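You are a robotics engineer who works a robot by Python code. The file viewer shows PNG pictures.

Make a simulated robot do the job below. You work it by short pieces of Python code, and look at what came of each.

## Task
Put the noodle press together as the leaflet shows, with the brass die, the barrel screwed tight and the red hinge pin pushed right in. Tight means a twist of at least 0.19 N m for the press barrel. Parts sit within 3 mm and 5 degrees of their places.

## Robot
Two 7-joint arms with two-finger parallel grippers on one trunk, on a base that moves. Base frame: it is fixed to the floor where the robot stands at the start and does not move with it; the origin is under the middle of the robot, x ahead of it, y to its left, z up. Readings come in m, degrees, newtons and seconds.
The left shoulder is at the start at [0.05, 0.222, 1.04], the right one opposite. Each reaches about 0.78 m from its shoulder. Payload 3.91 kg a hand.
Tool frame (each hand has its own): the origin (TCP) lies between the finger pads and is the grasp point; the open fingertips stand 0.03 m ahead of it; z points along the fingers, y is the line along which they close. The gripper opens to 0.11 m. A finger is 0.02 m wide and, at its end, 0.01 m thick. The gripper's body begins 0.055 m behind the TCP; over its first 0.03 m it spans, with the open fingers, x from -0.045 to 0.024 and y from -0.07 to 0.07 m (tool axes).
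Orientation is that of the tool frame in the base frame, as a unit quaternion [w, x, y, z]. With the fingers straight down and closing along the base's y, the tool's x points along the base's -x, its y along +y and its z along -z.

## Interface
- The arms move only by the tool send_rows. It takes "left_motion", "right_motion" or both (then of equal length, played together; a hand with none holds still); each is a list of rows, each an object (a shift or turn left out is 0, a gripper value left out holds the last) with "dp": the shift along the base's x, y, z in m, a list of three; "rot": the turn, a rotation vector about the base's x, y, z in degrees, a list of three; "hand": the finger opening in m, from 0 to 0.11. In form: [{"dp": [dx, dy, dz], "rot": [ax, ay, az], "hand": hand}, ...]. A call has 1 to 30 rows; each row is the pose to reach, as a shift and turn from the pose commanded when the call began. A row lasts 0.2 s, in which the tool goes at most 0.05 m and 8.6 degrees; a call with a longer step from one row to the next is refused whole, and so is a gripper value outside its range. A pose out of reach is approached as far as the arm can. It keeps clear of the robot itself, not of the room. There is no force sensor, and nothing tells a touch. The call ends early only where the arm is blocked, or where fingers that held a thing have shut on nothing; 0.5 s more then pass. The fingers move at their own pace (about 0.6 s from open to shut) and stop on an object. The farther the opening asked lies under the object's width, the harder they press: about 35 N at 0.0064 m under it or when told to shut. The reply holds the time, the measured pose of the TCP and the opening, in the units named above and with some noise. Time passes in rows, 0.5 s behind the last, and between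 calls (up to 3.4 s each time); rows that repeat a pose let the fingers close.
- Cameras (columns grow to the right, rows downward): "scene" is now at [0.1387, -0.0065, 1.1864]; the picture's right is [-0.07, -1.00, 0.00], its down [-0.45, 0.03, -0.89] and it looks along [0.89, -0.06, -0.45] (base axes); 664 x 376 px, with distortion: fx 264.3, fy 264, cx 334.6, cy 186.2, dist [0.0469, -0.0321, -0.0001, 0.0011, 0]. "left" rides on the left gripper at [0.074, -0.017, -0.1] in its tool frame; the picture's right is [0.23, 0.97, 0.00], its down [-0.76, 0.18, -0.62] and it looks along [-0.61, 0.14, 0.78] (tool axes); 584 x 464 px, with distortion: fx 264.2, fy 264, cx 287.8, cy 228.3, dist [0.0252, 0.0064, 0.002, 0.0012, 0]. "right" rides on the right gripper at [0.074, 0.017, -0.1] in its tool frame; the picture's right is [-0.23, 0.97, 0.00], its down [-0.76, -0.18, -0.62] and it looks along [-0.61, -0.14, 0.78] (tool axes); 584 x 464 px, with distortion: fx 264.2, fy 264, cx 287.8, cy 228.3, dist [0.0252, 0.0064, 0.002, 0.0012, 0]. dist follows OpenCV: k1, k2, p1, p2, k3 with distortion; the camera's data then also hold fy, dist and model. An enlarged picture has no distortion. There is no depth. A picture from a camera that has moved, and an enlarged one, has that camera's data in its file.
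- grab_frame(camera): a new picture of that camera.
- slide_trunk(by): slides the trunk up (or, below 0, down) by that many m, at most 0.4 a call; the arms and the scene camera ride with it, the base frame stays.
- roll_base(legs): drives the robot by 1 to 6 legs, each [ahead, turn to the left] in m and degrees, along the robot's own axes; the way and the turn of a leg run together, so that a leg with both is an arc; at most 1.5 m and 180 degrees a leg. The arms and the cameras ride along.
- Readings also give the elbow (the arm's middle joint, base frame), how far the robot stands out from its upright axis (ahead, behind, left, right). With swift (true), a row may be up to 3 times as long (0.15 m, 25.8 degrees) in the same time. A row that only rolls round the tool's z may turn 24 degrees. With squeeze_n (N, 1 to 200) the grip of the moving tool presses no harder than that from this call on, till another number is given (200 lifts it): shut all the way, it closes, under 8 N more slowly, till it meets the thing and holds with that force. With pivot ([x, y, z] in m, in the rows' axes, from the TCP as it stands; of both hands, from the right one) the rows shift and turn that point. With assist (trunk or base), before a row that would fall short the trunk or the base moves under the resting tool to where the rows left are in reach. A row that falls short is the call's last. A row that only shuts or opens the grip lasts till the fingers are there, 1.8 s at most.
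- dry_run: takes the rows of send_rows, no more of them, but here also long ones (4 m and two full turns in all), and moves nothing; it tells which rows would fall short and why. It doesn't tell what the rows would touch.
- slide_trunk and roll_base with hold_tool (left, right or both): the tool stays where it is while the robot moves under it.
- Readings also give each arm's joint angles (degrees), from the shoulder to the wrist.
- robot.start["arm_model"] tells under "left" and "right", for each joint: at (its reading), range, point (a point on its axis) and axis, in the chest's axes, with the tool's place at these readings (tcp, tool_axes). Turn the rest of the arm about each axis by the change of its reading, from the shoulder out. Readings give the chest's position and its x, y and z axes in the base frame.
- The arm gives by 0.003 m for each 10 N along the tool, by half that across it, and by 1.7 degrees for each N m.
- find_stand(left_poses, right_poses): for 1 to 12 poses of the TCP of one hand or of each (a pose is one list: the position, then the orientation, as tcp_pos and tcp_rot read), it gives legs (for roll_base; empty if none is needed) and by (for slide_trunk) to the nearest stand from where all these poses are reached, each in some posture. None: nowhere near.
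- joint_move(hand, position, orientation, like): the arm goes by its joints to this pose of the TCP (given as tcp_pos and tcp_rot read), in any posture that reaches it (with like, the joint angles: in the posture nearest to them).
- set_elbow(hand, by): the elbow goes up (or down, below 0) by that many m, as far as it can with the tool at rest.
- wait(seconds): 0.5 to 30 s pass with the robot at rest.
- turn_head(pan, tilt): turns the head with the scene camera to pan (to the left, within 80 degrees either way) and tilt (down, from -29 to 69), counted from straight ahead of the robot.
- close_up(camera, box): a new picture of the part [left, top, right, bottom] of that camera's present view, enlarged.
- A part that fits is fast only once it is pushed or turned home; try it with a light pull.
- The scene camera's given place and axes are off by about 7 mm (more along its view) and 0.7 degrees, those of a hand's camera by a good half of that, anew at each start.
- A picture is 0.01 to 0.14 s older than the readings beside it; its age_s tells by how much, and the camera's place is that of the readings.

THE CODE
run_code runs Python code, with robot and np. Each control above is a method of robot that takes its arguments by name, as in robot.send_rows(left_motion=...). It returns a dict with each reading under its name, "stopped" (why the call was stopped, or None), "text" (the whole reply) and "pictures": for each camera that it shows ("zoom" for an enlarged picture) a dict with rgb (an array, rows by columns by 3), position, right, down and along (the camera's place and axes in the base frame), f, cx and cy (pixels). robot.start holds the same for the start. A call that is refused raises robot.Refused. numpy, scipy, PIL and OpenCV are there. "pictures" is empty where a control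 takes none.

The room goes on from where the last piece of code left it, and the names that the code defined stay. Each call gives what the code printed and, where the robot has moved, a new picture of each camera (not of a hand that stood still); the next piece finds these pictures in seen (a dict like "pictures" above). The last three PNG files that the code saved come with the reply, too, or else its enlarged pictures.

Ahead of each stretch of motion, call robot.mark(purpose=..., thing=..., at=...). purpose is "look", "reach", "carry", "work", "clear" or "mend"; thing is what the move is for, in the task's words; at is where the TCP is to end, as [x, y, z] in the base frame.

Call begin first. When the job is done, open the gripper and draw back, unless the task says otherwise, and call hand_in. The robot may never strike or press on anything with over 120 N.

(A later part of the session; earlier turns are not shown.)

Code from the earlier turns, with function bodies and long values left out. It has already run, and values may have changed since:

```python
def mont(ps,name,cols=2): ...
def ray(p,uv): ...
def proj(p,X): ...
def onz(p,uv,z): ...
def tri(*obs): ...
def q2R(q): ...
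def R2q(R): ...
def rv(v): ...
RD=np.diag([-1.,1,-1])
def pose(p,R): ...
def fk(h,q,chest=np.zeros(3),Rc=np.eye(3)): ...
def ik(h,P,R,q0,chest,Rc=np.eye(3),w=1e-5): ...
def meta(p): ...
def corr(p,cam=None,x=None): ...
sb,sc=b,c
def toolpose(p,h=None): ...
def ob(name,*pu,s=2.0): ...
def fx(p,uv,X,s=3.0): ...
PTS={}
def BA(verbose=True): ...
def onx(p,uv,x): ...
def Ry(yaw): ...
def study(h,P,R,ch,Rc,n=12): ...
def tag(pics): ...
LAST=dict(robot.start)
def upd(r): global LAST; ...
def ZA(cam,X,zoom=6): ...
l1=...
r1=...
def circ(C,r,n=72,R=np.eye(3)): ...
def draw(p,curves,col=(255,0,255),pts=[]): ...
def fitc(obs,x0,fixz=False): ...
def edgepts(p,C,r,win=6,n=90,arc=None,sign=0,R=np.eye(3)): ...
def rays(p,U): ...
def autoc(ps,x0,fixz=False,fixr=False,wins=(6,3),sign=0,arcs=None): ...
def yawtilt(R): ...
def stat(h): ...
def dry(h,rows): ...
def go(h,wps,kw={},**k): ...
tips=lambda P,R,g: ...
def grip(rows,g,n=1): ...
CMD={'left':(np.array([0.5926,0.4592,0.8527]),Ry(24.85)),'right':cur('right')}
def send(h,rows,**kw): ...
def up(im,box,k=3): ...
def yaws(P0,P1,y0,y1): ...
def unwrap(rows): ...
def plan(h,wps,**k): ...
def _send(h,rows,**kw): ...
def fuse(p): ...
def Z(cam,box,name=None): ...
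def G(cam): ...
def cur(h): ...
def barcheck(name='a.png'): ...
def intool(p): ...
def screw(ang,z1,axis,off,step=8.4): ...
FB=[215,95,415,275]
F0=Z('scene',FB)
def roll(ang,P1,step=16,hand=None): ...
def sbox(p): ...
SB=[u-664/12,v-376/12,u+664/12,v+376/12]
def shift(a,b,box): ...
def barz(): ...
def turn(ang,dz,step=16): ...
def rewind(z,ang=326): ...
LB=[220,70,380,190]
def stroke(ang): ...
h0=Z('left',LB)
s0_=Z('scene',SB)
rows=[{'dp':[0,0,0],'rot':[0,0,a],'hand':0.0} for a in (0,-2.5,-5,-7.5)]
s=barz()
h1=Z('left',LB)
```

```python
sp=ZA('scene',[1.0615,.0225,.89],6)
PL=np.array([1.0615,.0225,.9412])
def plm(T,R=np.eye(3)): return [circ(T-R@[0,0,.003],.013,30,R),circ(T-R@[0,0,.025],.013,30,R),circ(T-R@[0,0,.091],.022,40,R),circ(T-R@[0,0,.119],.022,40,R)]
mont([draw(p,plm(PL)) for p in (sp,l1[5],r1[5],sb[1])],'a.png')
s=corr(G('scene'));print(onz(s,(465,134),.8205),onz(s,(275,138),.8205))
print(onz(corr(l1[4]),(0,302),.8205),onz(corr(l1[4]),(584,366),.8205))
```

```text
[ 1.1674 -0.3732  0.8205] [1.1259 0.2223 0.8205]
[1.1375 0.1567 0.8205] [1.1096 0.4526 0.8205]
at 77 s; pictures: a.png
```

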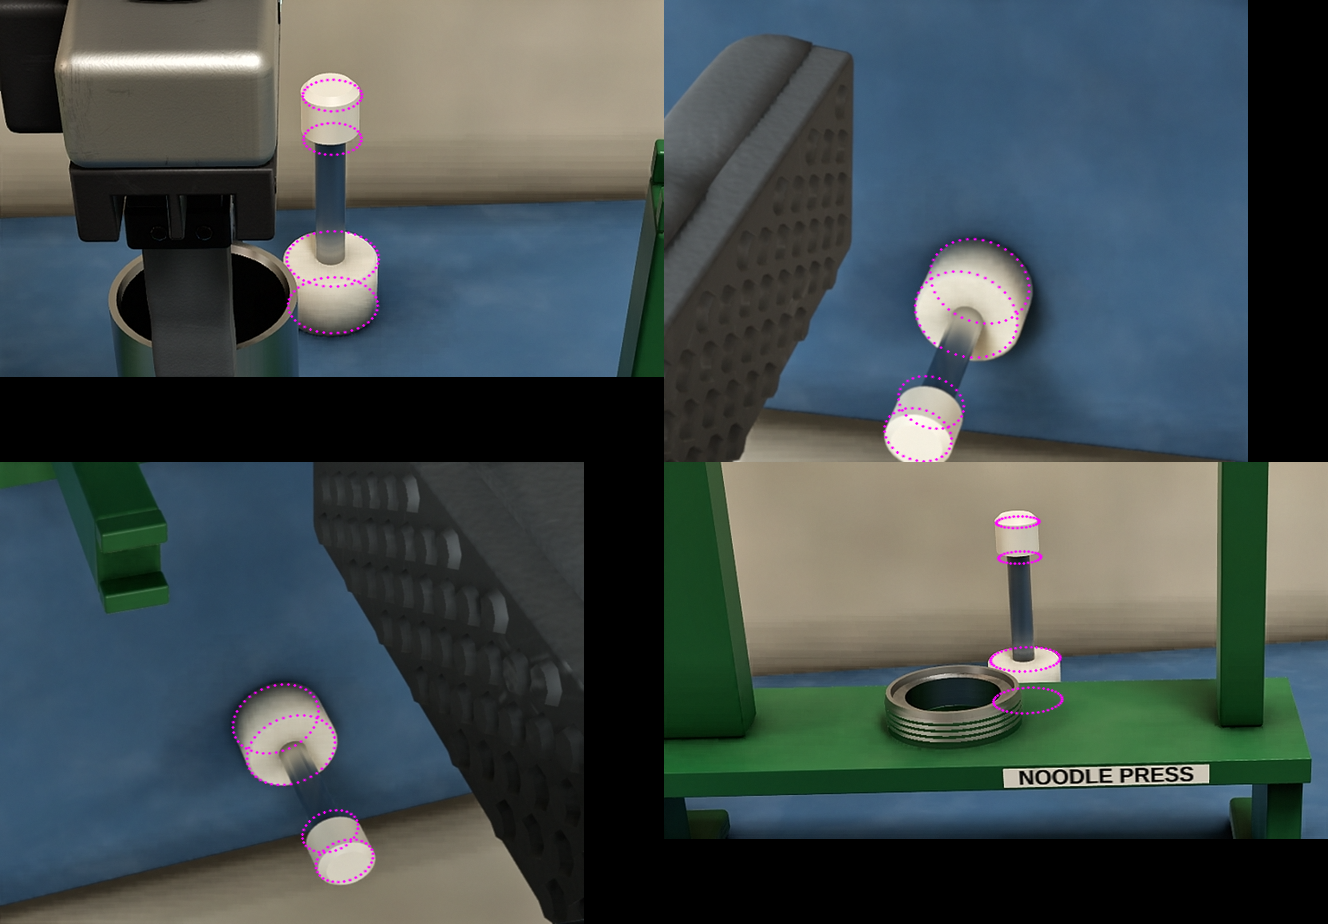

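```python
PL=np.array([1.062,.0228,.9435])
RP=rv([0,0,5])@rv([0,-15,0])@RD
gp=np.array([PL[0],PL[1],0.931])-0.018*RP[:,2]
st1=(CMD['left'][0]+[0,0,0.04],CMD['left'][1])
rows1=[{'hand':0.07}]+plan('left',[(st1[0],None)],v=0.02)
d=dry('left',plan('left',[(st1[0],None),([0.86,0.043,1.075],rv([0,0,70])@rv([0,-2,0])@RD),(gp+[-0.03,0,0.075],RP),(gp+[-0.008,0,0.04],RP)],w=8.2))
if 'every row' in d['text']:
    robot.mark(purpose="clear",thing="press barrel",at=[float(x) for x in st1[0]])
    send('left',rows1)
    robot.mark(purpose="reach",thing="plunger",at=[float(x) for x in gp])
    rows=plan('left',[([0.86,0.043,1.075],rv([0,0,70])@rv([0,-2,0])@RD),(gp+[-0.03,0,0.075],RP),(gp+[-0.008,0,0.04],RP)],w=8.2,hand=0.05,handspan=(0.5,1),blend=0.02)
    send('left',rows);P,R=stat('left');print(CMD['left'][0])
    lp=ZA('left',PL-[0,0,.04],2.2);sp2=ZA('scene',PL-[0,0,.02],5);sbt=ZA('scene',[.802,.0475,1.02],6)
    T=tips(P,R,LAST['left_grip_width'])
    BT=autoc([sbt],[.8035,.048,1.027,.0272],fixz=True,sign=-1,wins=(8,4,3))
    mont([draw(p,plm(PL)+[T]) for p in (lp,sp2)]+[draw(sbt,[circ(BT[:3],BT[3]),circ(BT[:3]-[0,0,.004],.023)])],'a.png')
```

```text
DRY 15 every row is in reach
["left joints allow a turn about the tool's z of: [160.0, -180.0]"]
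["left joints allow a turn about the tool's z of: [40.0, -300.0]"]
left t 81.4 [1.0496 0.0226 0.9888] (5.07, array([14.72,  1.26])) read [1.0497, 0.0229, 0.9887] g 0.0497 q [99.4, 44.6, -113.3, 57.0, -87.1, 70.6, -127.5] elb [0.7839, 0.2032, 1.2153] chest 1.1889
[1.0494 0.0224 0.9884]
[0.8045 0.0486 1.027  0.0266] n 85 mad mm 0.27
at 81 s; pictures: scene, left, a.png
```

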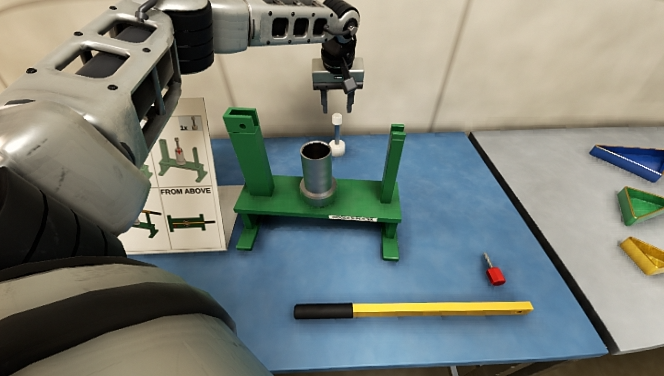

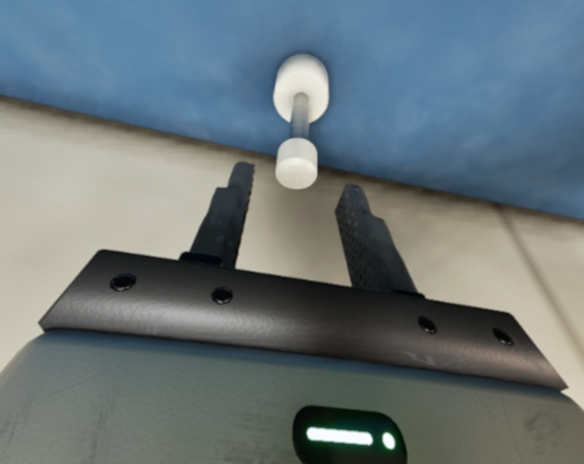

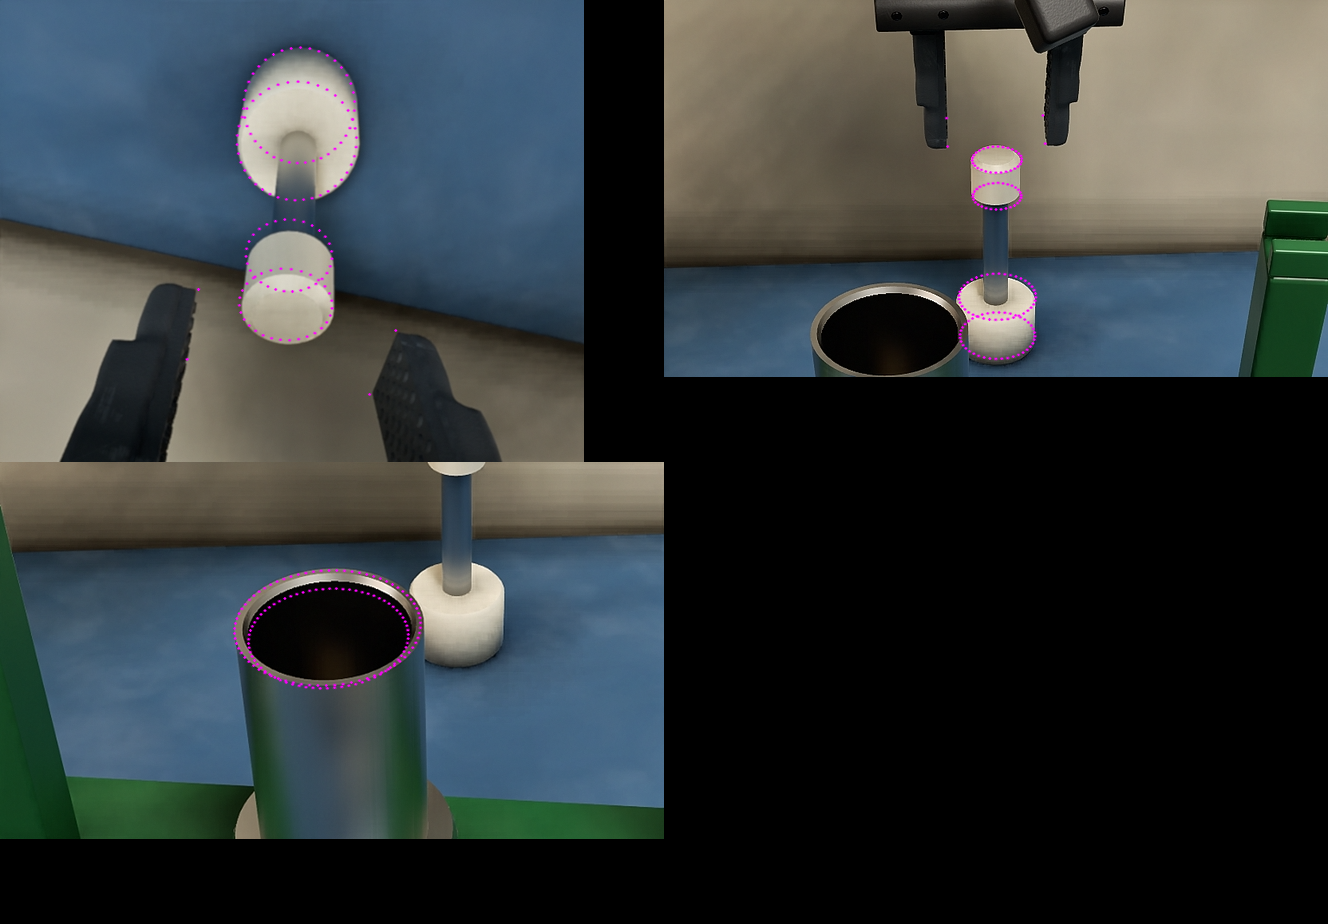

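```python
gp2=gp+[0.0003,0.0003,0.0005]
send('left',grip(plan('left',[(gp2,None)],v=0.016),0.0));P,R=stat('left')
lp0=Z('left',[190,50,410,260]);PG=(P.copy(),R.copy())
ptop=R.T@(PL+[0.0003,0.0003,0.001]-P);pax=R.T@[0,0,1.]
if 0.02<LAST['left_grip_width']<0.028:
    tg=gp2+np.array([0.8022,0.0477,1.035])-[PL[0]+.0003,PL[1]+.0003,0.8205]
    rows=plan('left',[(gp2+[-0.005,0,0.06],None),([0.92,0.035,tg[2]+0.015],None),(tg+[0.0,0,0.022],None),(tg,None)],blend=0.022,v=0.036)
    d=dry('left',rows)
    if 'every row' in d['text']:
        robot.mark(purpose="carry",thing="plunger",at=[float(tg[0]),float(tg[1]),1.07])
        send('left',rows);P,R=stat('left');print(CMD['left'][0])
        lp1=Z('left',[190,50,410,260]);sp3=ZA('scene',[.802,.0475,1.04],6);sp4=ZA('scene',[.802,.0475,1.09],3)
        T=P+R@ptop;print(T)
        mont([lp0]+[draw(p,plm(T-[0,0,.002],R@PG[1].T)+[circ([.8022,.0477,1.027],.0272)]) for p in (lp1,sp3,sp4)],'a.png')
```

```text
["left joints allow a turn about the tool's z of: [40.0, -300.0]"]
left t 83.6 [1.0578 0.0229 0.9493] (5.06, array([14.76,  1.37])) read [1.0578, 0.0234, 0.9491] g 0.0252 q [94.0, 42.6, -112.9, 52.2, -87.0, 66.3, -129.1] elb [0.7881, 0.1913, 1.1966] chest 1.1889
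DRY 14 every row is in reach
["left joints allow a turn about the tool's z of: [80.0, -260.0]"]
left t 86.8 [0.796  0.0482 1.1627] (5.1, array([14.84,  1.53])) read [0.796, 0.0485, 1.1626] g 0.0252 q [134.1, 65.3, -107.5, 120.0, -78.3, 101.9, -88.7] elb [0.7274, 0.3224, 1.2849] chest 1.1887
[0.7976 0.0473 1.1634]
[0.8005 0.0484 1.1579]
at 87 s; pictures: scene, left, a.png
```

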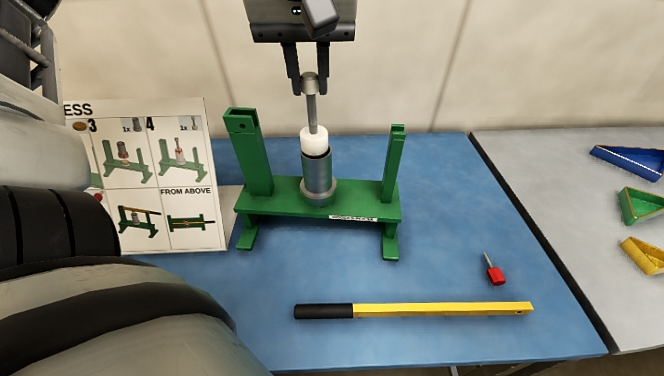

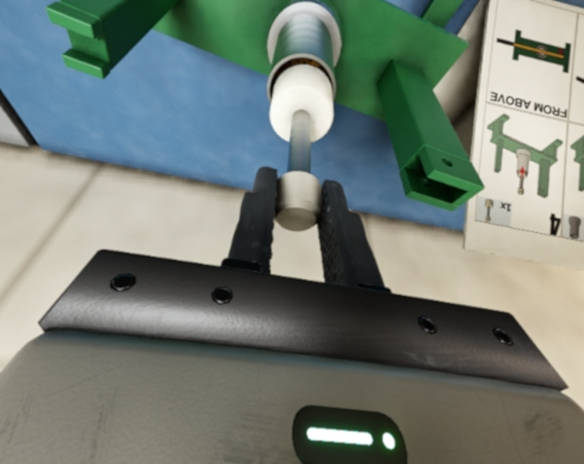

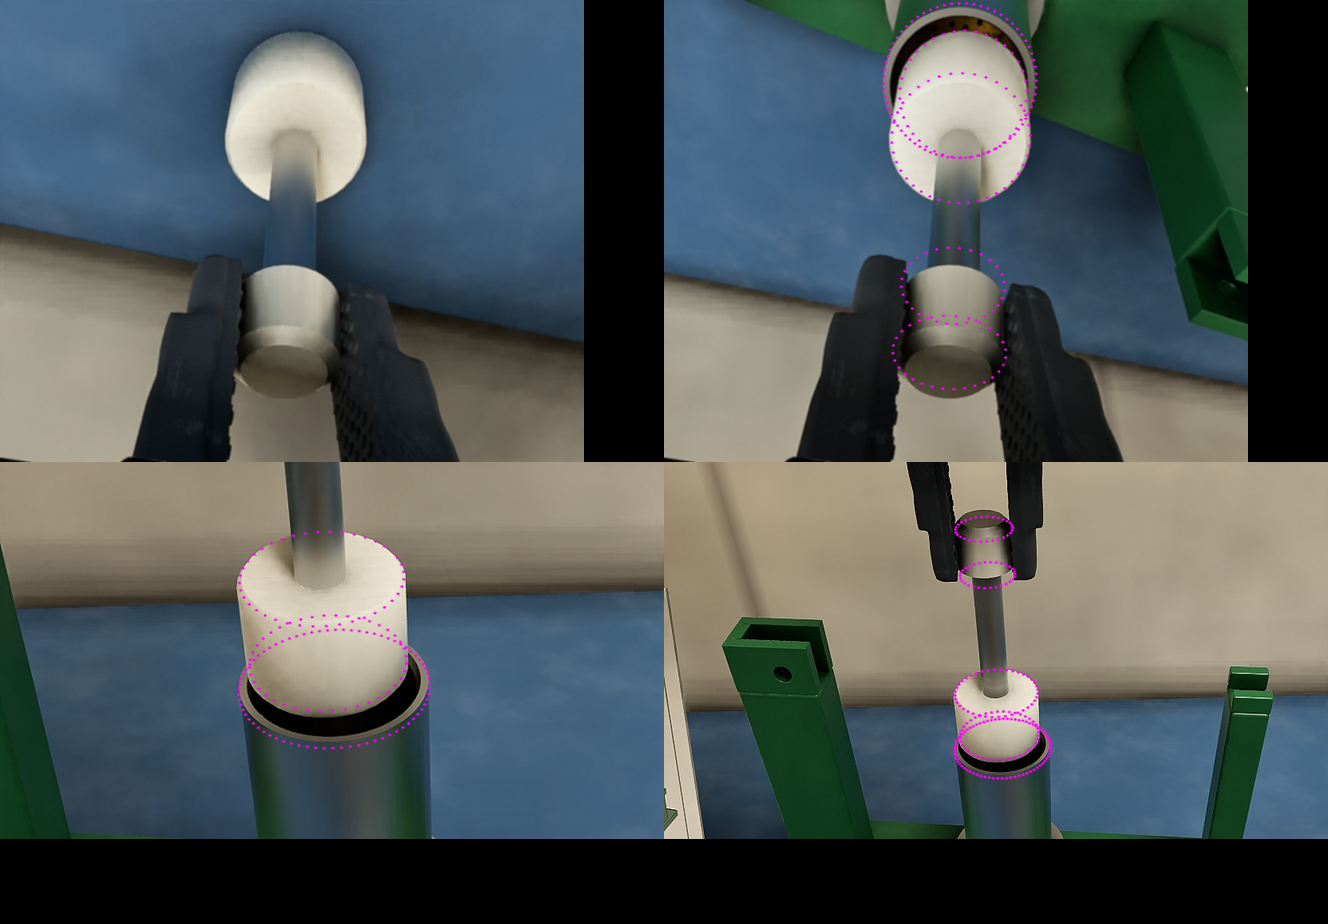

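```python
lp2=ZA('left',[.802,.0475,1.04],4)
b1=autoc([lp2,sp3],[.8035,.048,1.028,.027],sign=-1,fixr=True,wins=(7,3),arcs=[(80,280)]*2)
for p in (lp2,sp3): autoc([p],[*b1[:3],.027],sign=-1,fixz=True,wins=(4,3),arcs=[(80,280)])
p1=autoc([lp2,sp3],[.8005,.0484,1.0355,.0222],sign=-1,fixr=False,wins=(8,3),arcs=[(100,260)]*2)
p2=autoc([lp2,sp3],[.8005,.0484,1.065,.0222],sign=-1,fixr=False,wins=(8,3),arcs=[(285,435)]*2)
mont([draw(p,[circ(b1[:3],b1[3]),circ(p1[:3],p1[3]),circ(p2[:3],p2[3])]) for p in (lp2,sp3)],'a.png')
```

```text
[0.8026 0.0476 1.0288 0.027 ] n 102 mad mm 0.04
[0.8027 0.0476 1.0288 0.027 ] n 51 mad mm 0.01
[0.8025 0.0477 1.0288 0.027 ] n 53 mad mm 0.01
[0.8029 0.0491 1.0336 0.0227] n 84 mad mm 0.11
[0.8026 0.0489 1.0634 0.0223] n 55 mad mm 0.13
at 87 s; pictures: a.png
```

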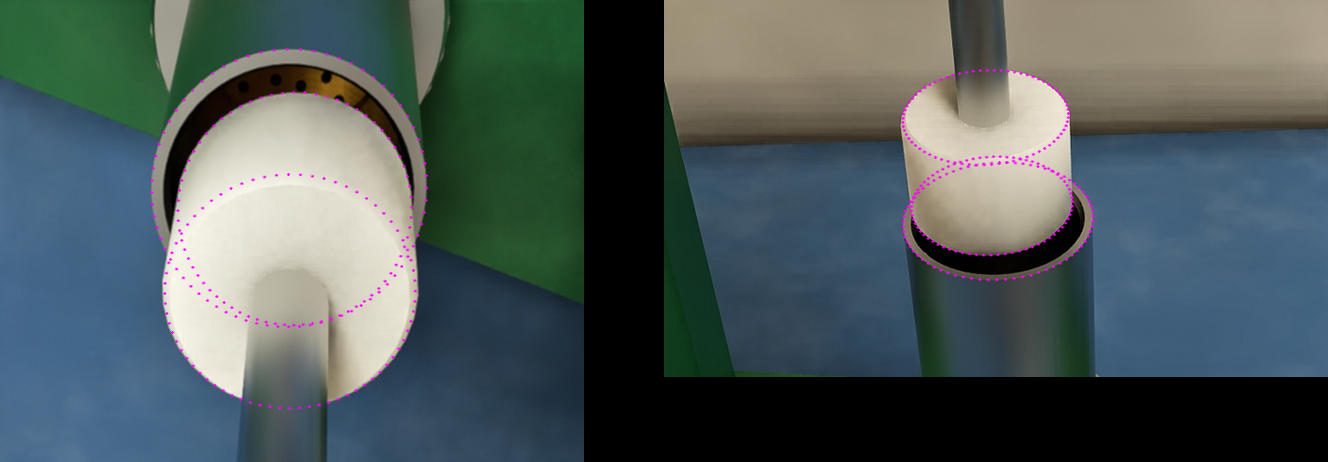

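```python
c0=CMD['left'][0]+[0.0002,-0.001,0]
send('left',plan('left',[(c0-[0,0,.003],None),(c0-[0,0,.018],None)],v=0.006,blend=0.001));P,R=stat('left');print(CMD['left'][0])
lp3=Z('left',[190,50,410,260]);sh=shift(lp1,lp3,[200,230,400,420]);print(sh)
if abs(P[2]-CMD['left'][0][2])<0.0015 and np.abs(sh).max()<3:
    send('left',plan('left',[([c0[0],c0[1],1.0725],None)],v=0.016));P,R=stat('left');print(CMD['left'][0])
mont([lp3,Z('left',[190,50,410,260]),ZA('scene',[.802,.0475,1.04],5)],'a.png')
```

```text
["left joints allow a turn about the tool's z of: [80.0, -260.0]"]
left t 88.3 [0.7974 0.0461 1.1462] (4.94, array([14.6 ,  1.61])) read [0.7976, 0.0462, 1.1462] g 0.0252 q [132.0, 65.8, -108.2, 121.2, -80.2, 100.0, -88.1] elb [0.7281, 0.3253, 1.2775] chest 1.1887
[0.7978 0.0463 1.1454]
[0. 0.]
["left joints allow a turn about the tool's z of: [80.0, -250.0]"]
left t 89.7 [0.7974 0.0471 1.0724] (5.12, array([14.74,  1.45])) read [0.7976, 0.0471, 1.0723] g 0.0252 q [125.1, 68.6, -114.6, 127.3, -90.1, 91.0, -84.4] elb [0.7332, 0.3288, 1.2552] chest 1.1889
[0.7978 0.0463 1.0725]
at 90 s; pictures: scene, left, a.png
```

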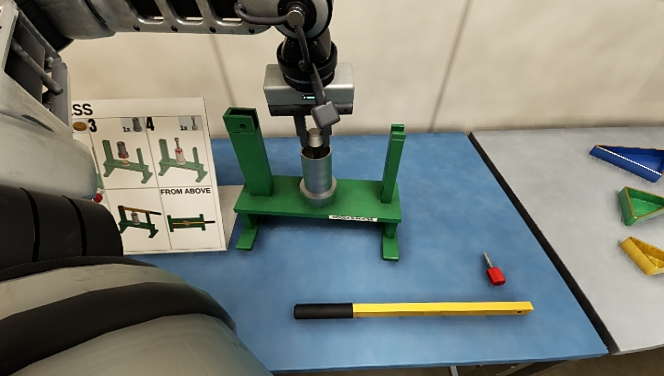

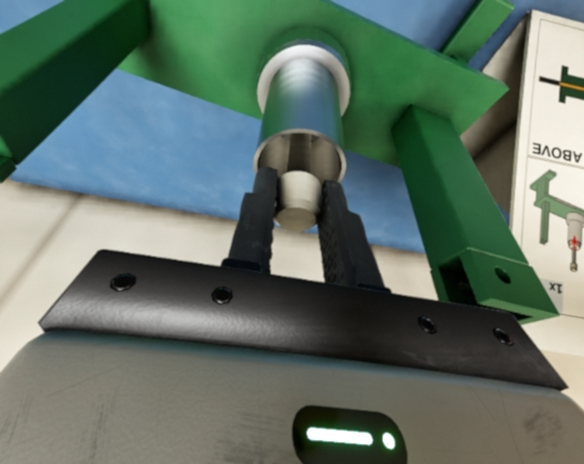

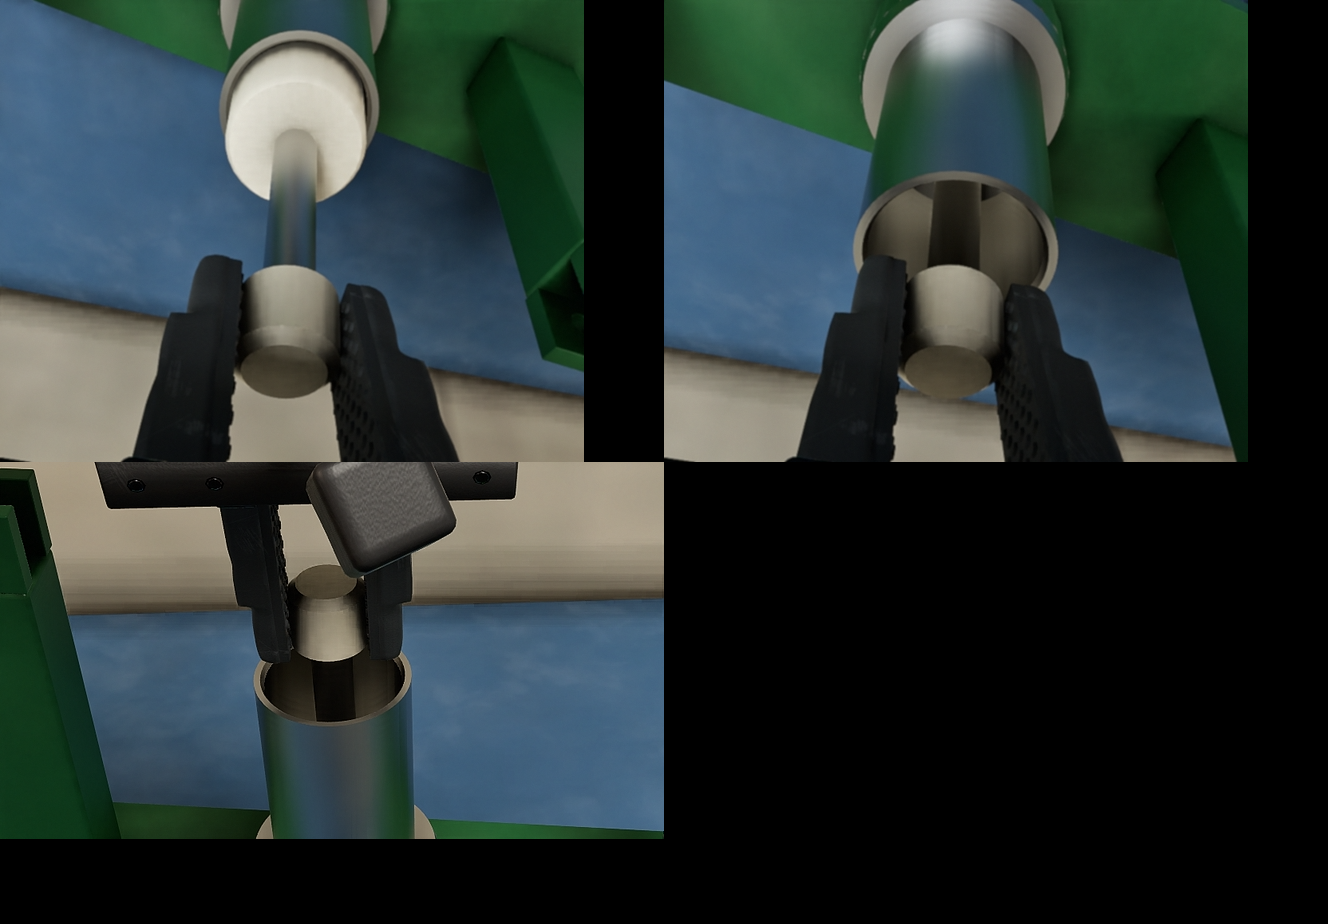

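```python
send('left',[{'dp':[0,0,-0.002]},{'dp':[0,0,-0.002],'hand':0.05}]);stat('left')
rows=plan('left',[(CMD['left'][0]+[0,0,0.06],None),([0.872,0.033,1.265],Ry(-37))],blend=0.02)
d=dry('left',rows)
if 'every row' in d['text']:
    robot.mark(purpose="clear",thing="plunger",at=[0.872,0.033,1.265])
    send('left',rows);stat('left')
    sA=[ZA('scene',X,6) for X in ([.805,.16,1.085],[.795,-.083,1.07],[.802,.0475,1.04],PTS['lhole'],[.605,.02,.83],[.695,-.285,.835])]
    mont(sA,'a.png')
    robot.mark(purpose="reach",thing="lever",at=[0.616,-0.112,0.855])
    upd(robot.roll_base(legs=[[0,37]]));r=upd(robot.turn_head(pan=0,tilt=45));print(r['text'])
    CMD={h:cur(h) for h in CMD}
```

```text
["left joints allow a turn about the tool's z of: [80.0, -250.0]"]
left t 90.4 [0.7973 0.0466 1.0704] (5.19, array([14.77,  1.47])) read [0.7972, 0.0468, 1.0707] g 0.0502 q [124.8, 68.7, -114.7, 127.3, -90.4, 90.8, -84.3] elb [0.7311, 0.3309, 1.2523] chest 1.1889
DRY 9 every row is in reach
["left joints allow a turn about the tool's z of: [10.0, -330.0]"]
left t 92.7 [0.871  0.033  1.2654] (-37.04, array([-0.1, -0. ])) read [0.8708, 0.0328, 1.2656] g 0.0502 q [134.8, 49.1, -107.1, 76.4, -65.6, 113.6, -154.2] elb [0.7381, 0.2573, 1.3296] chest 1.1885
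t: 96.3
left_tcp_pos: [0.7496, 0.3607, 1.2639]
left_tcp_rot: [-0.001, 0.0, 1.0, -0.001]
left_grip_width: 0.0502
left_joint angles: [134.6, 49.1, -107.0, 76.3, -65.7, 113.7, -154.3]
left_elbow: [0.5089, 0.4576, 1.3313]
right_tcp_pos: [0.6763, -0.1797, 1.4047]
right_tcp_rot: [-0.002, -0.02, 1.0, 0.003]
right_grip_width: 0.1101
right_joint angles: [167.4, 24.0, -135.2, 69.7, -28.4, 115.3, -149.0]
right_elbow: [0.4587, -0.3111, 1.4565]
trunk travel left (down, up): [-0.43, 0.052]
robot x, y, heading: [0.324, 0.0154, 2.3]
stands out: [0.488, 0.293, 0.501, 0.404]
chest position: [0.3216, 0.0147, 1.1885]
chest axes: [[0.9992, 0.0407, 0.0], [-0.0407, 0.9992, 0.0], [0.0, 0.0, 1.0]]
head pan, tilt: [0.0, 45.1]
at 96 s; pictures: scene, right, left, a.png
```

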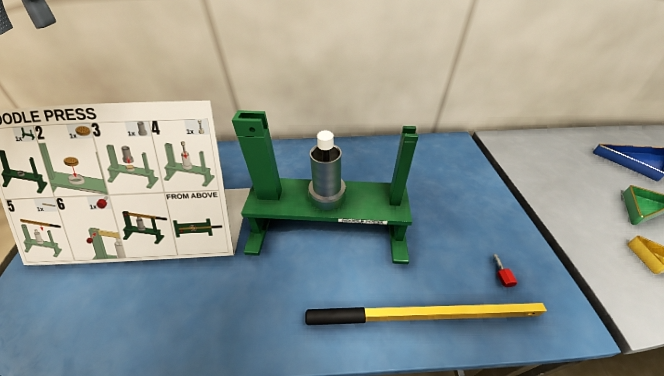

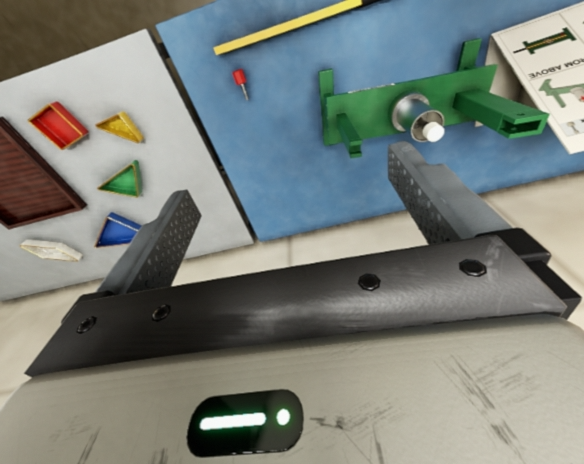

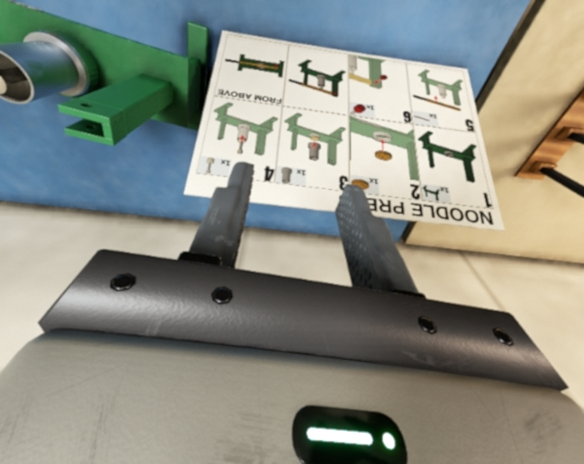

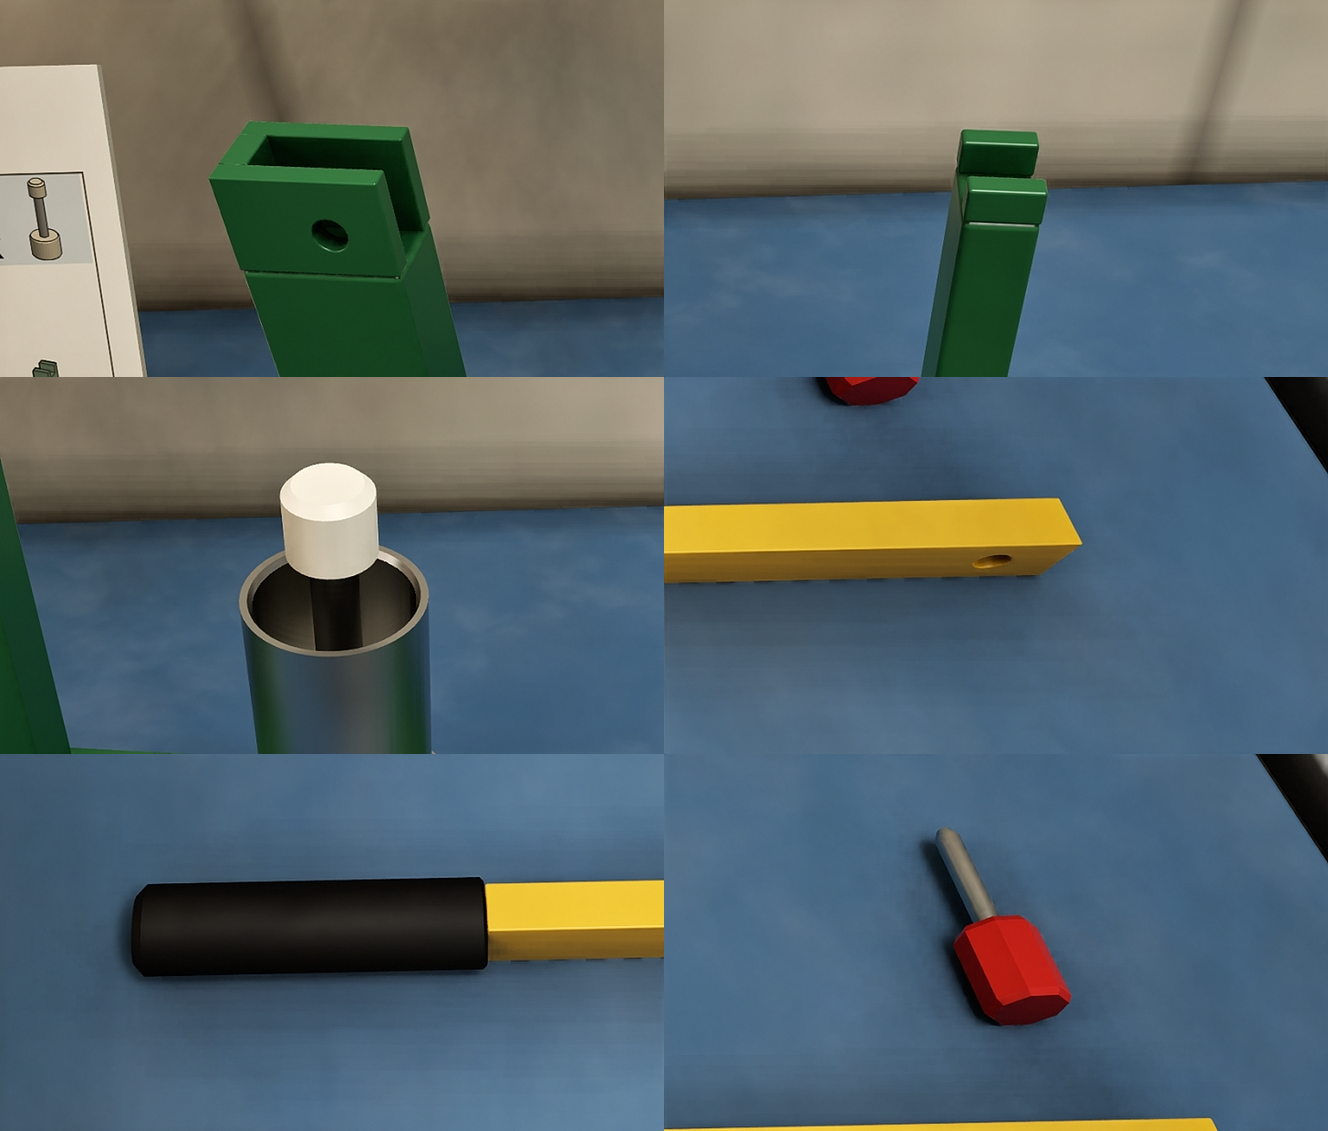

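```python
sB=[ZA('scene',X,6) for X in ([.805,.16,1.085],[.795,-.083,1.07],[.802,.0475,1.04],PTS['lhole'],[.605,.02,.83],[.695,-.285,.835])]
mont(sB,'a.png')
rB=[ZA('right',X,6) for X in ([.805,.16,1.085],[.795,-.083,1.07],[.67,-.3,.835],[.802,.0475,1.04])]+[ZA('left',[.805,.16,1.085],6),Z('left',[220,40,360,110])]
mont(rB,'b.png',3)
```

```text
at 96 s; pictures: a.png, b.png
```

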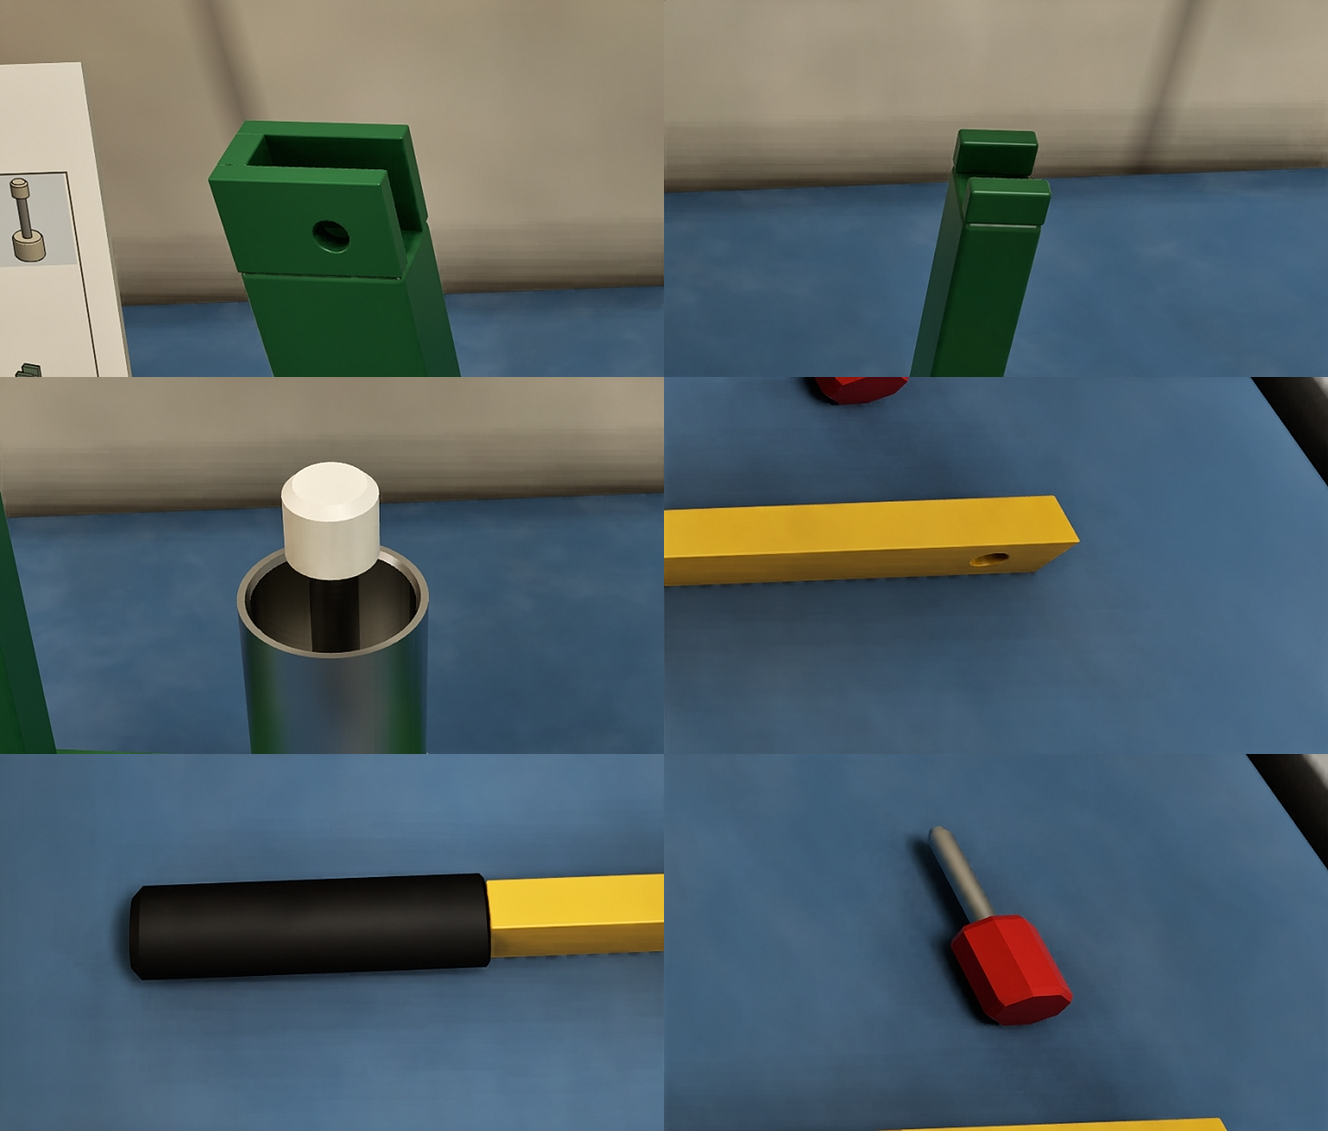

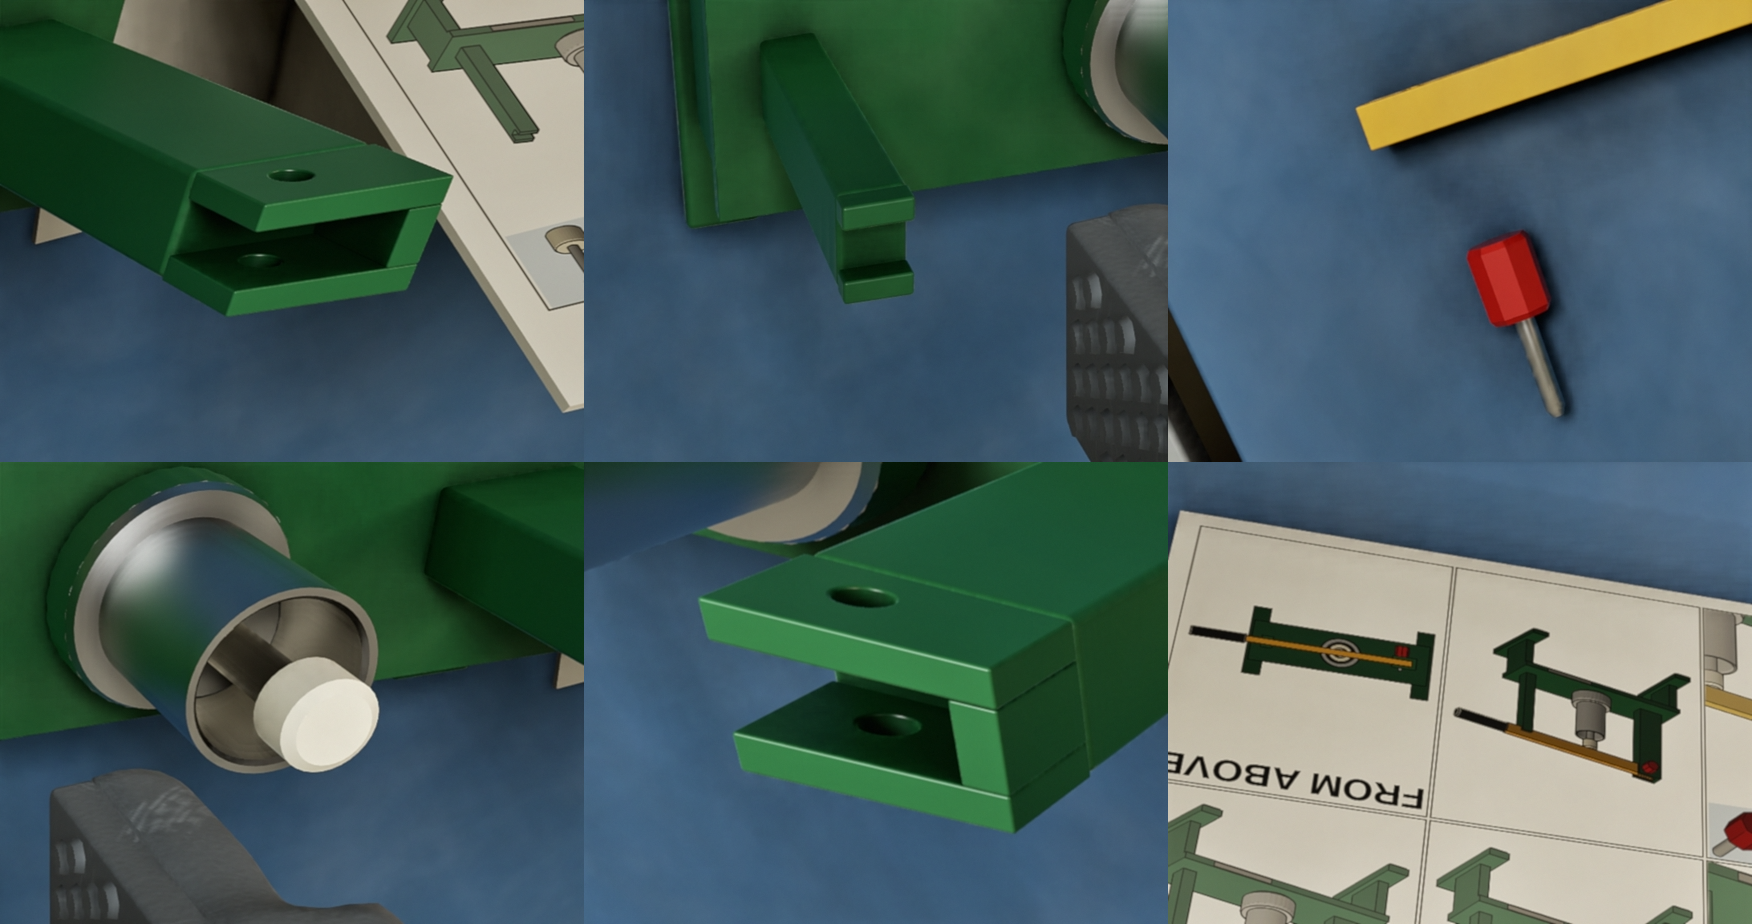

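```python
for n,u1,u2,u3,u4 in [('phole',(331,236),(292,175),(279,135),(330,235)),('pFL',(208,181),(453,176),(406,207),(209,180)),('pFR',(388,185),(263,205),(114,138),(385,184)),('pBL',(244,121),(407,290),(430,371),(249,122)),('pBR',(410,125),(226,316),(157,308),(409,127)),('iFL',(247,164),(409,210),(365,240),(249,164)),('iBL',(266,136),(388,267),(378,323),(268,137))]:
    ob(n,(sB[0],u1),(rB[0],u2),(rB[4],u3),(sA[0],u4),s=2.5)
ob('iFR',(rB[0],(253,230)),(rB[4],(124,177)),s=3);ob('iBR',(rB[0],(234,291)),(rB[4],(149,272)),s=3);ob('phole2',(rB[0],(259,261)),(rB[4],(303,263)),s=2.5)
for n,u1,u2,u3 in [('qFL',(306,192),(329,199),(312,214)),('qFR',(386,193),(258,209),(208,189)),('qBL',(295,130),(329,293),(328,351)),('qBR',(372,131),(261,304),(231,328))]:
    ob(n,(sB[1],u1),(rB[1],u2),(l1[3],u3),s=3)
ob('ltf',(sB[3],(415,164)),(sA[3],(418,167)),(rB[2],(187,108)),s=2.5);ob('ltb',(sB[3],(391,119)),(sA[3],(394,121)),(rB[2],(204,151)),s=2.5);ob('lhole',(sB[3],(325,183)),(sA[3],(328,185)),s=2.5)
ob('pintip',(sB[5],(273,74)),(sA[5],(281,76)),(rB[2],(391,415)),(r1[0],(395,402)),s=4)
ob('lyb',(sB[4],(491,173)),(sA[4],(488,175)),s=3)
ob('pltop2',(sB[2],(330,106)),(sA[2],(328,107)),(rB[3],(334,267)),s=3)
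BA()
p=corr(sB[4]);print(onz(p,(131,181),.8315),onz(p,(489,166),.8315))
p=corr(sB[0]);print('slot floor',onx(p,(320,275),PTS['phole'][0]),'hole d',onx(p,(312,236),PTS['phole'][0])-onx(p,(350,236),PTS['phole'][0]))
p=corr(sB[1]);print('slot2 floor',onx(p,(342,225),PTS['qFL'][0]))
p=corr(sB[3]);print('lever bottom',onx(p,(369,196),PTS['ltf'][0]))
```

```text
scene [ 2.7 -2.2 -1.4] [-0.46 -0.13  0.56] sd [0.5 0.7 0.4] [0.08 0.05 0.04]
left [-3.8 -0.9 -0.2] [-0.46 -0.48  0.1 ] sd [0.2 0.2 0.4] [0.05 0.04 0.04]
right [1.6 2.1 1.3] [-0.38 -0.25  0.25] sd [0.3 0.3 0.4] [0.06 0.04 0.04]
die0 [0.5928 0.4588 0.8305] [0.3 0.4 0.8] [0.8 0.2 1.3 1.3 0.2]
lhole [ 0.6251 -0.3038  0.8304] [0.7 0.7 0.9] [0.3 1.2 0.9 0.8 0.7 0.4]
ltf [ 0.6265 -0.3232  0.8426] [0.5 0.5 0.7] [0.8 1.2 0.7 1.  1.4 1.4 1.1 0.2 1.8]
ltb [ 0.6392 -0.3225  0.8424] [0.5 0.5 0.7] [1.  1.1 0.9 1.3 1.3 0.7 0.8 0.3 3.4]
pintip [ 0.7368 -0.2857  0.8299] [1.2 0.9 1.6] [1.2 4.3 1.1 2.2 1.3 3.5 1. ]
lyb [ 0.6059 -0.0244  0.843 ] [1.3 0.7 3. ] [1.5 3.8 0.8 1.2]
plateFL [0.7573 0.2083 0.9144] [4.2 1.7 3.6] [0.4 0.3]
footL [0.7253 0.1988 0.8298] [4.5 3.2 4.9] [1.  4.6 2.3]
phole [0.7919 0.1576 1.0782] [0.3 0.3 0.4] [0.8 1.7 1.4 0.4 1.6 1.6 1.1 1.5]
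phole2 [0.8141 0.1566 1.0777] [0.4 0.3 0.6] [0.7 1.7 1.5 0.6]
pFL [0.793  0.1854 1.0937] [0.3 0.3 0.4] [1.1 1.1 0.7 1.7 1.5 1.4 1.2 1.3]
pFR [0.792  0.1413 1.0935] [0.3 0.3 0.4] [1.2 0.3 2.  5.2 1.8 0.9 6.4]
pBL [0.8214 0.1845 1.0939] [0.4 0.3 0.5] [0.1 0.4 1.5 1.4 2.2 0.2 0.3]
pBR [0.8199 0.1407 1.094 ] [0.4 0.3 0.5] [0.7 1.4 1.9 1.  1.1 1.2 0.8]
label [0.7514 0.0238 0.9136] [0.6 0.4 0.8] [0.1 1.  0.7 0.4 2.1]
pltop [1.0619 0.0219 0.9411] [2.5 0.9 2.4] [2.4 4.2 3.1]
iFL [0.8001 0.1777 1.0939] [0.4 0.3 0.5] [0.8 0.2 1.  1.2]
iBL [0.8143 0.1773 1.0939] [0.4 0.4 0.5] [1.2 2.  0.2 1.1]
iFR [0.7982 0.1412 1.0934] [0.5 0.5 0.7] [0.5 0.3]
iBR [0.8138 0.1411 1.0938] [0.5 0.5 0.7] [0.5 0.3]
qFL [ 0.7847 -0.0744  1.0755] [0.7 0.5 1. ] [2.1 2.2 1.7]
qFR [ 0.784  -0.0939  1.0762] [0.7 0.6 1. ] [2.2 0.8 1.1]
qBL [ 0.8126 -0.0755  1.0759] [0.8 0.6 1. ] [1.7 0.3 1.4]
qBR [ 0.812  -0.095   1.0763] [0.8 0.6 1. ] [1.3 0.9 1.4]
pltop2 [0.8032 0.0468 1.0655] [1.2 0.6 1.2] [0.3 0.6 0.3]
fix [1.9 2.  3.9 6.1 0.8 5.  2.4 2.2 4.  3.6 5.6]
[0.6045 0.0758 0.8315] [ 0.6118 -0.025   0.8315]
slot floor [0.7919 0.1635 1.0664] hole d [ 0.      0.0099 -0.0001]
slot2 floor [ 0.7847 -0.0847  1.0657]
lever bottom [ 0.6265 -0.3232  0.8178]
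at 96 s; pictures: none, as the robot has not moved
```

```python
LE=(PTS['ltf']+PTS['ltb'])/2;ld=np.array([-np.sin(np.radians(4.03)),np.cos(np.radians(4.03)),0])
LG=LE+0.21*ld;LG[2]=0.8535;RL=Ry(4.03-90)
rows=plan('right',[([0.635,-0.13,1.05],Ry(-65)),(LG+[0,0,0.045],RL)],hand=0.04,handspan=(0.4,1),w=8.2)
d=dry('right',rows)
if 'every row' in d['text']:
    robot.mark(purpose="reach",thing="lever",at=[float(x) for x in LG])
    send('right',rows);P,R=stat('right');print(CMD['right'][0])
    def line(a,b,n=40): return np.linspace(a,b,n)
    ln=np.cross(ld,[0,0,1.])
    E=[line(LE+s*0.0064*ln,LE+s*0.0064*ln+0.3*ld,60) for s in (-1,1)]
    r11=ZA('right',LG-[0,0,.011],1.8);s11=ZA('scene',LG,4)
    mont([draw(p,E+[tips(P,R,LAST['right_grip_width'])]) for p in (r11,s11)],'a.png')
```

```text
DRY 15 every row is in reach
["right joints allow a turn about the tool's z of: [170.0, -180.0]"]
right t 99.7 [ 0.6174 -0.1138  0.8988] (-86.18, array([-0.04, -0.2 ])) read [0.6178, -0.1138, 0.8988] g 0.0398 q [102.4, 37.6, -127.3, 132.3, -103.2, 61.9, 3.3] elb [0.6297, -0.3651, 1.2284] chest 1.1887
[ 0.6181 -0.1133  0.8985]
at 100 s; pictures: scene, right, a.png
```

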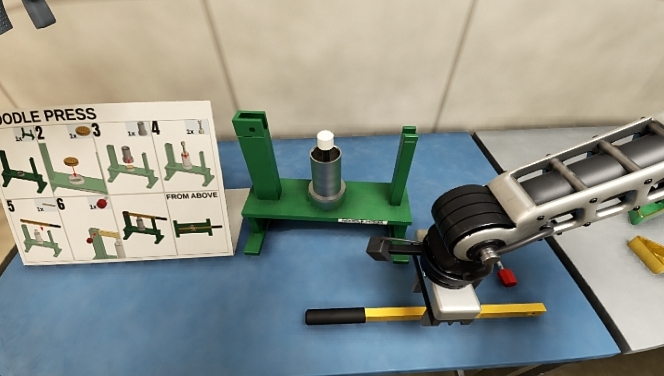

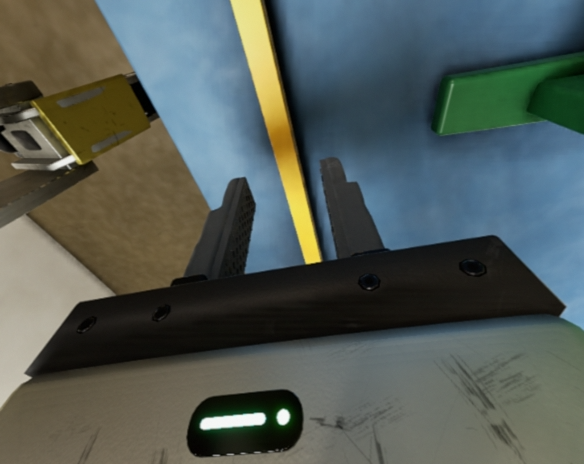

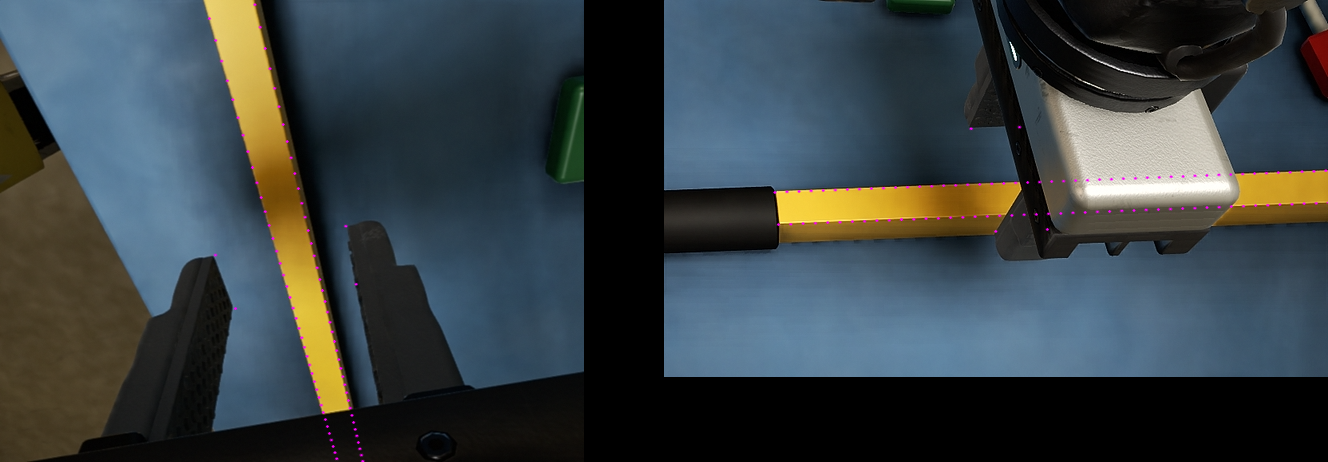

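```python
send('right',grip(plan('right',[(LG,RL)],v=0.016),0.0),squeeze_n=40);P,R=stat('right')
LGP=(P.copy(),R.copy());RB=[170,20,420,280];r12=Z('right',RB);s12=ZA('scene',PTS['lhole'],6)
fy=-1.94;fd=np.array([-np.sin(np.radians(fy)),np.cos(np.radians(fy)),0]);fn=np.cross(fd,[0,0,1.])
HOLE=np.array([0.8065,0.1570,1.078])
LT=HOLE-(0.21-0.0195)*fd;LT[2]=1.078+0.023;RT=Ry(fy+90)
rows=plan('right',[(LG+[0,0,0.06],None),([0.65,-0.10,1.06],Ry(-98)),([0.69,-0.085,1.145],Ry(-120)),([0.77,-0.05,1.165],Ry(-190)),(LT+[0,-0.002,0.055],Ry(-262)),(LT+[0,-0.002,0.038],RT)],w=8.3,blend=0.025)
print(len(rows));d=dry('right',rows)
if 'every row' in d['text'] and 0.009<LAST['right_grip_width']<0.015:
    robot.mark(purpose="carry",thing="lever",at=[float(x) for x in LT])
    send('right',rows[:3]);P,R=stat('right')
    r13=Z('right',RB);s13=ZA('scene',PTS['lhole']+P-LGP[0],6)
    mv=lambda X:P+(np.array(X)-LGP[0])@LGP[1]@R.T
    mont([r12,r13,draw(s12,[[PTS['ltf'],PTS['ltb'],PTS['lhole']]]),draw(s13,[mv([PTS['ltf'],PTS['ltb'],PTS['lhole']])])],'a.png')
```

```text
["right joints allow a turn about the tool's z of: [180.0, -180.0]"]
right t 101.2 [ 0.6175 -0.1146  0.8535] (-86.1, array([ 0.04, -0.23])) read [0.6175, -0.1143, 0.8536] g 0.0126 q [92.9, 37.2, -127.2, 128.0, -111.7, 61.4, 4.0] elb [0.6328, -0.3619, 1.1895] chest 1.1888
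28
DRY 28 every row is in reach
["right joints allow a turn about the tool's z of: [170.0, -170.0]"]
right t 102.3 [ 0.6231 -0.1127  0.9449] (-88.38, array([-0.25,  0.07])) read [0.6229, -0.1127, 0.945] g 0.0126 q [105.8, 41.5, -119.4, 133.9, -94.2, 68.3, 0.9] elb [0.6167, -0.3807, 1.2418] chest 1.1884
at 102 s; pictures: scene, right, a.png
```

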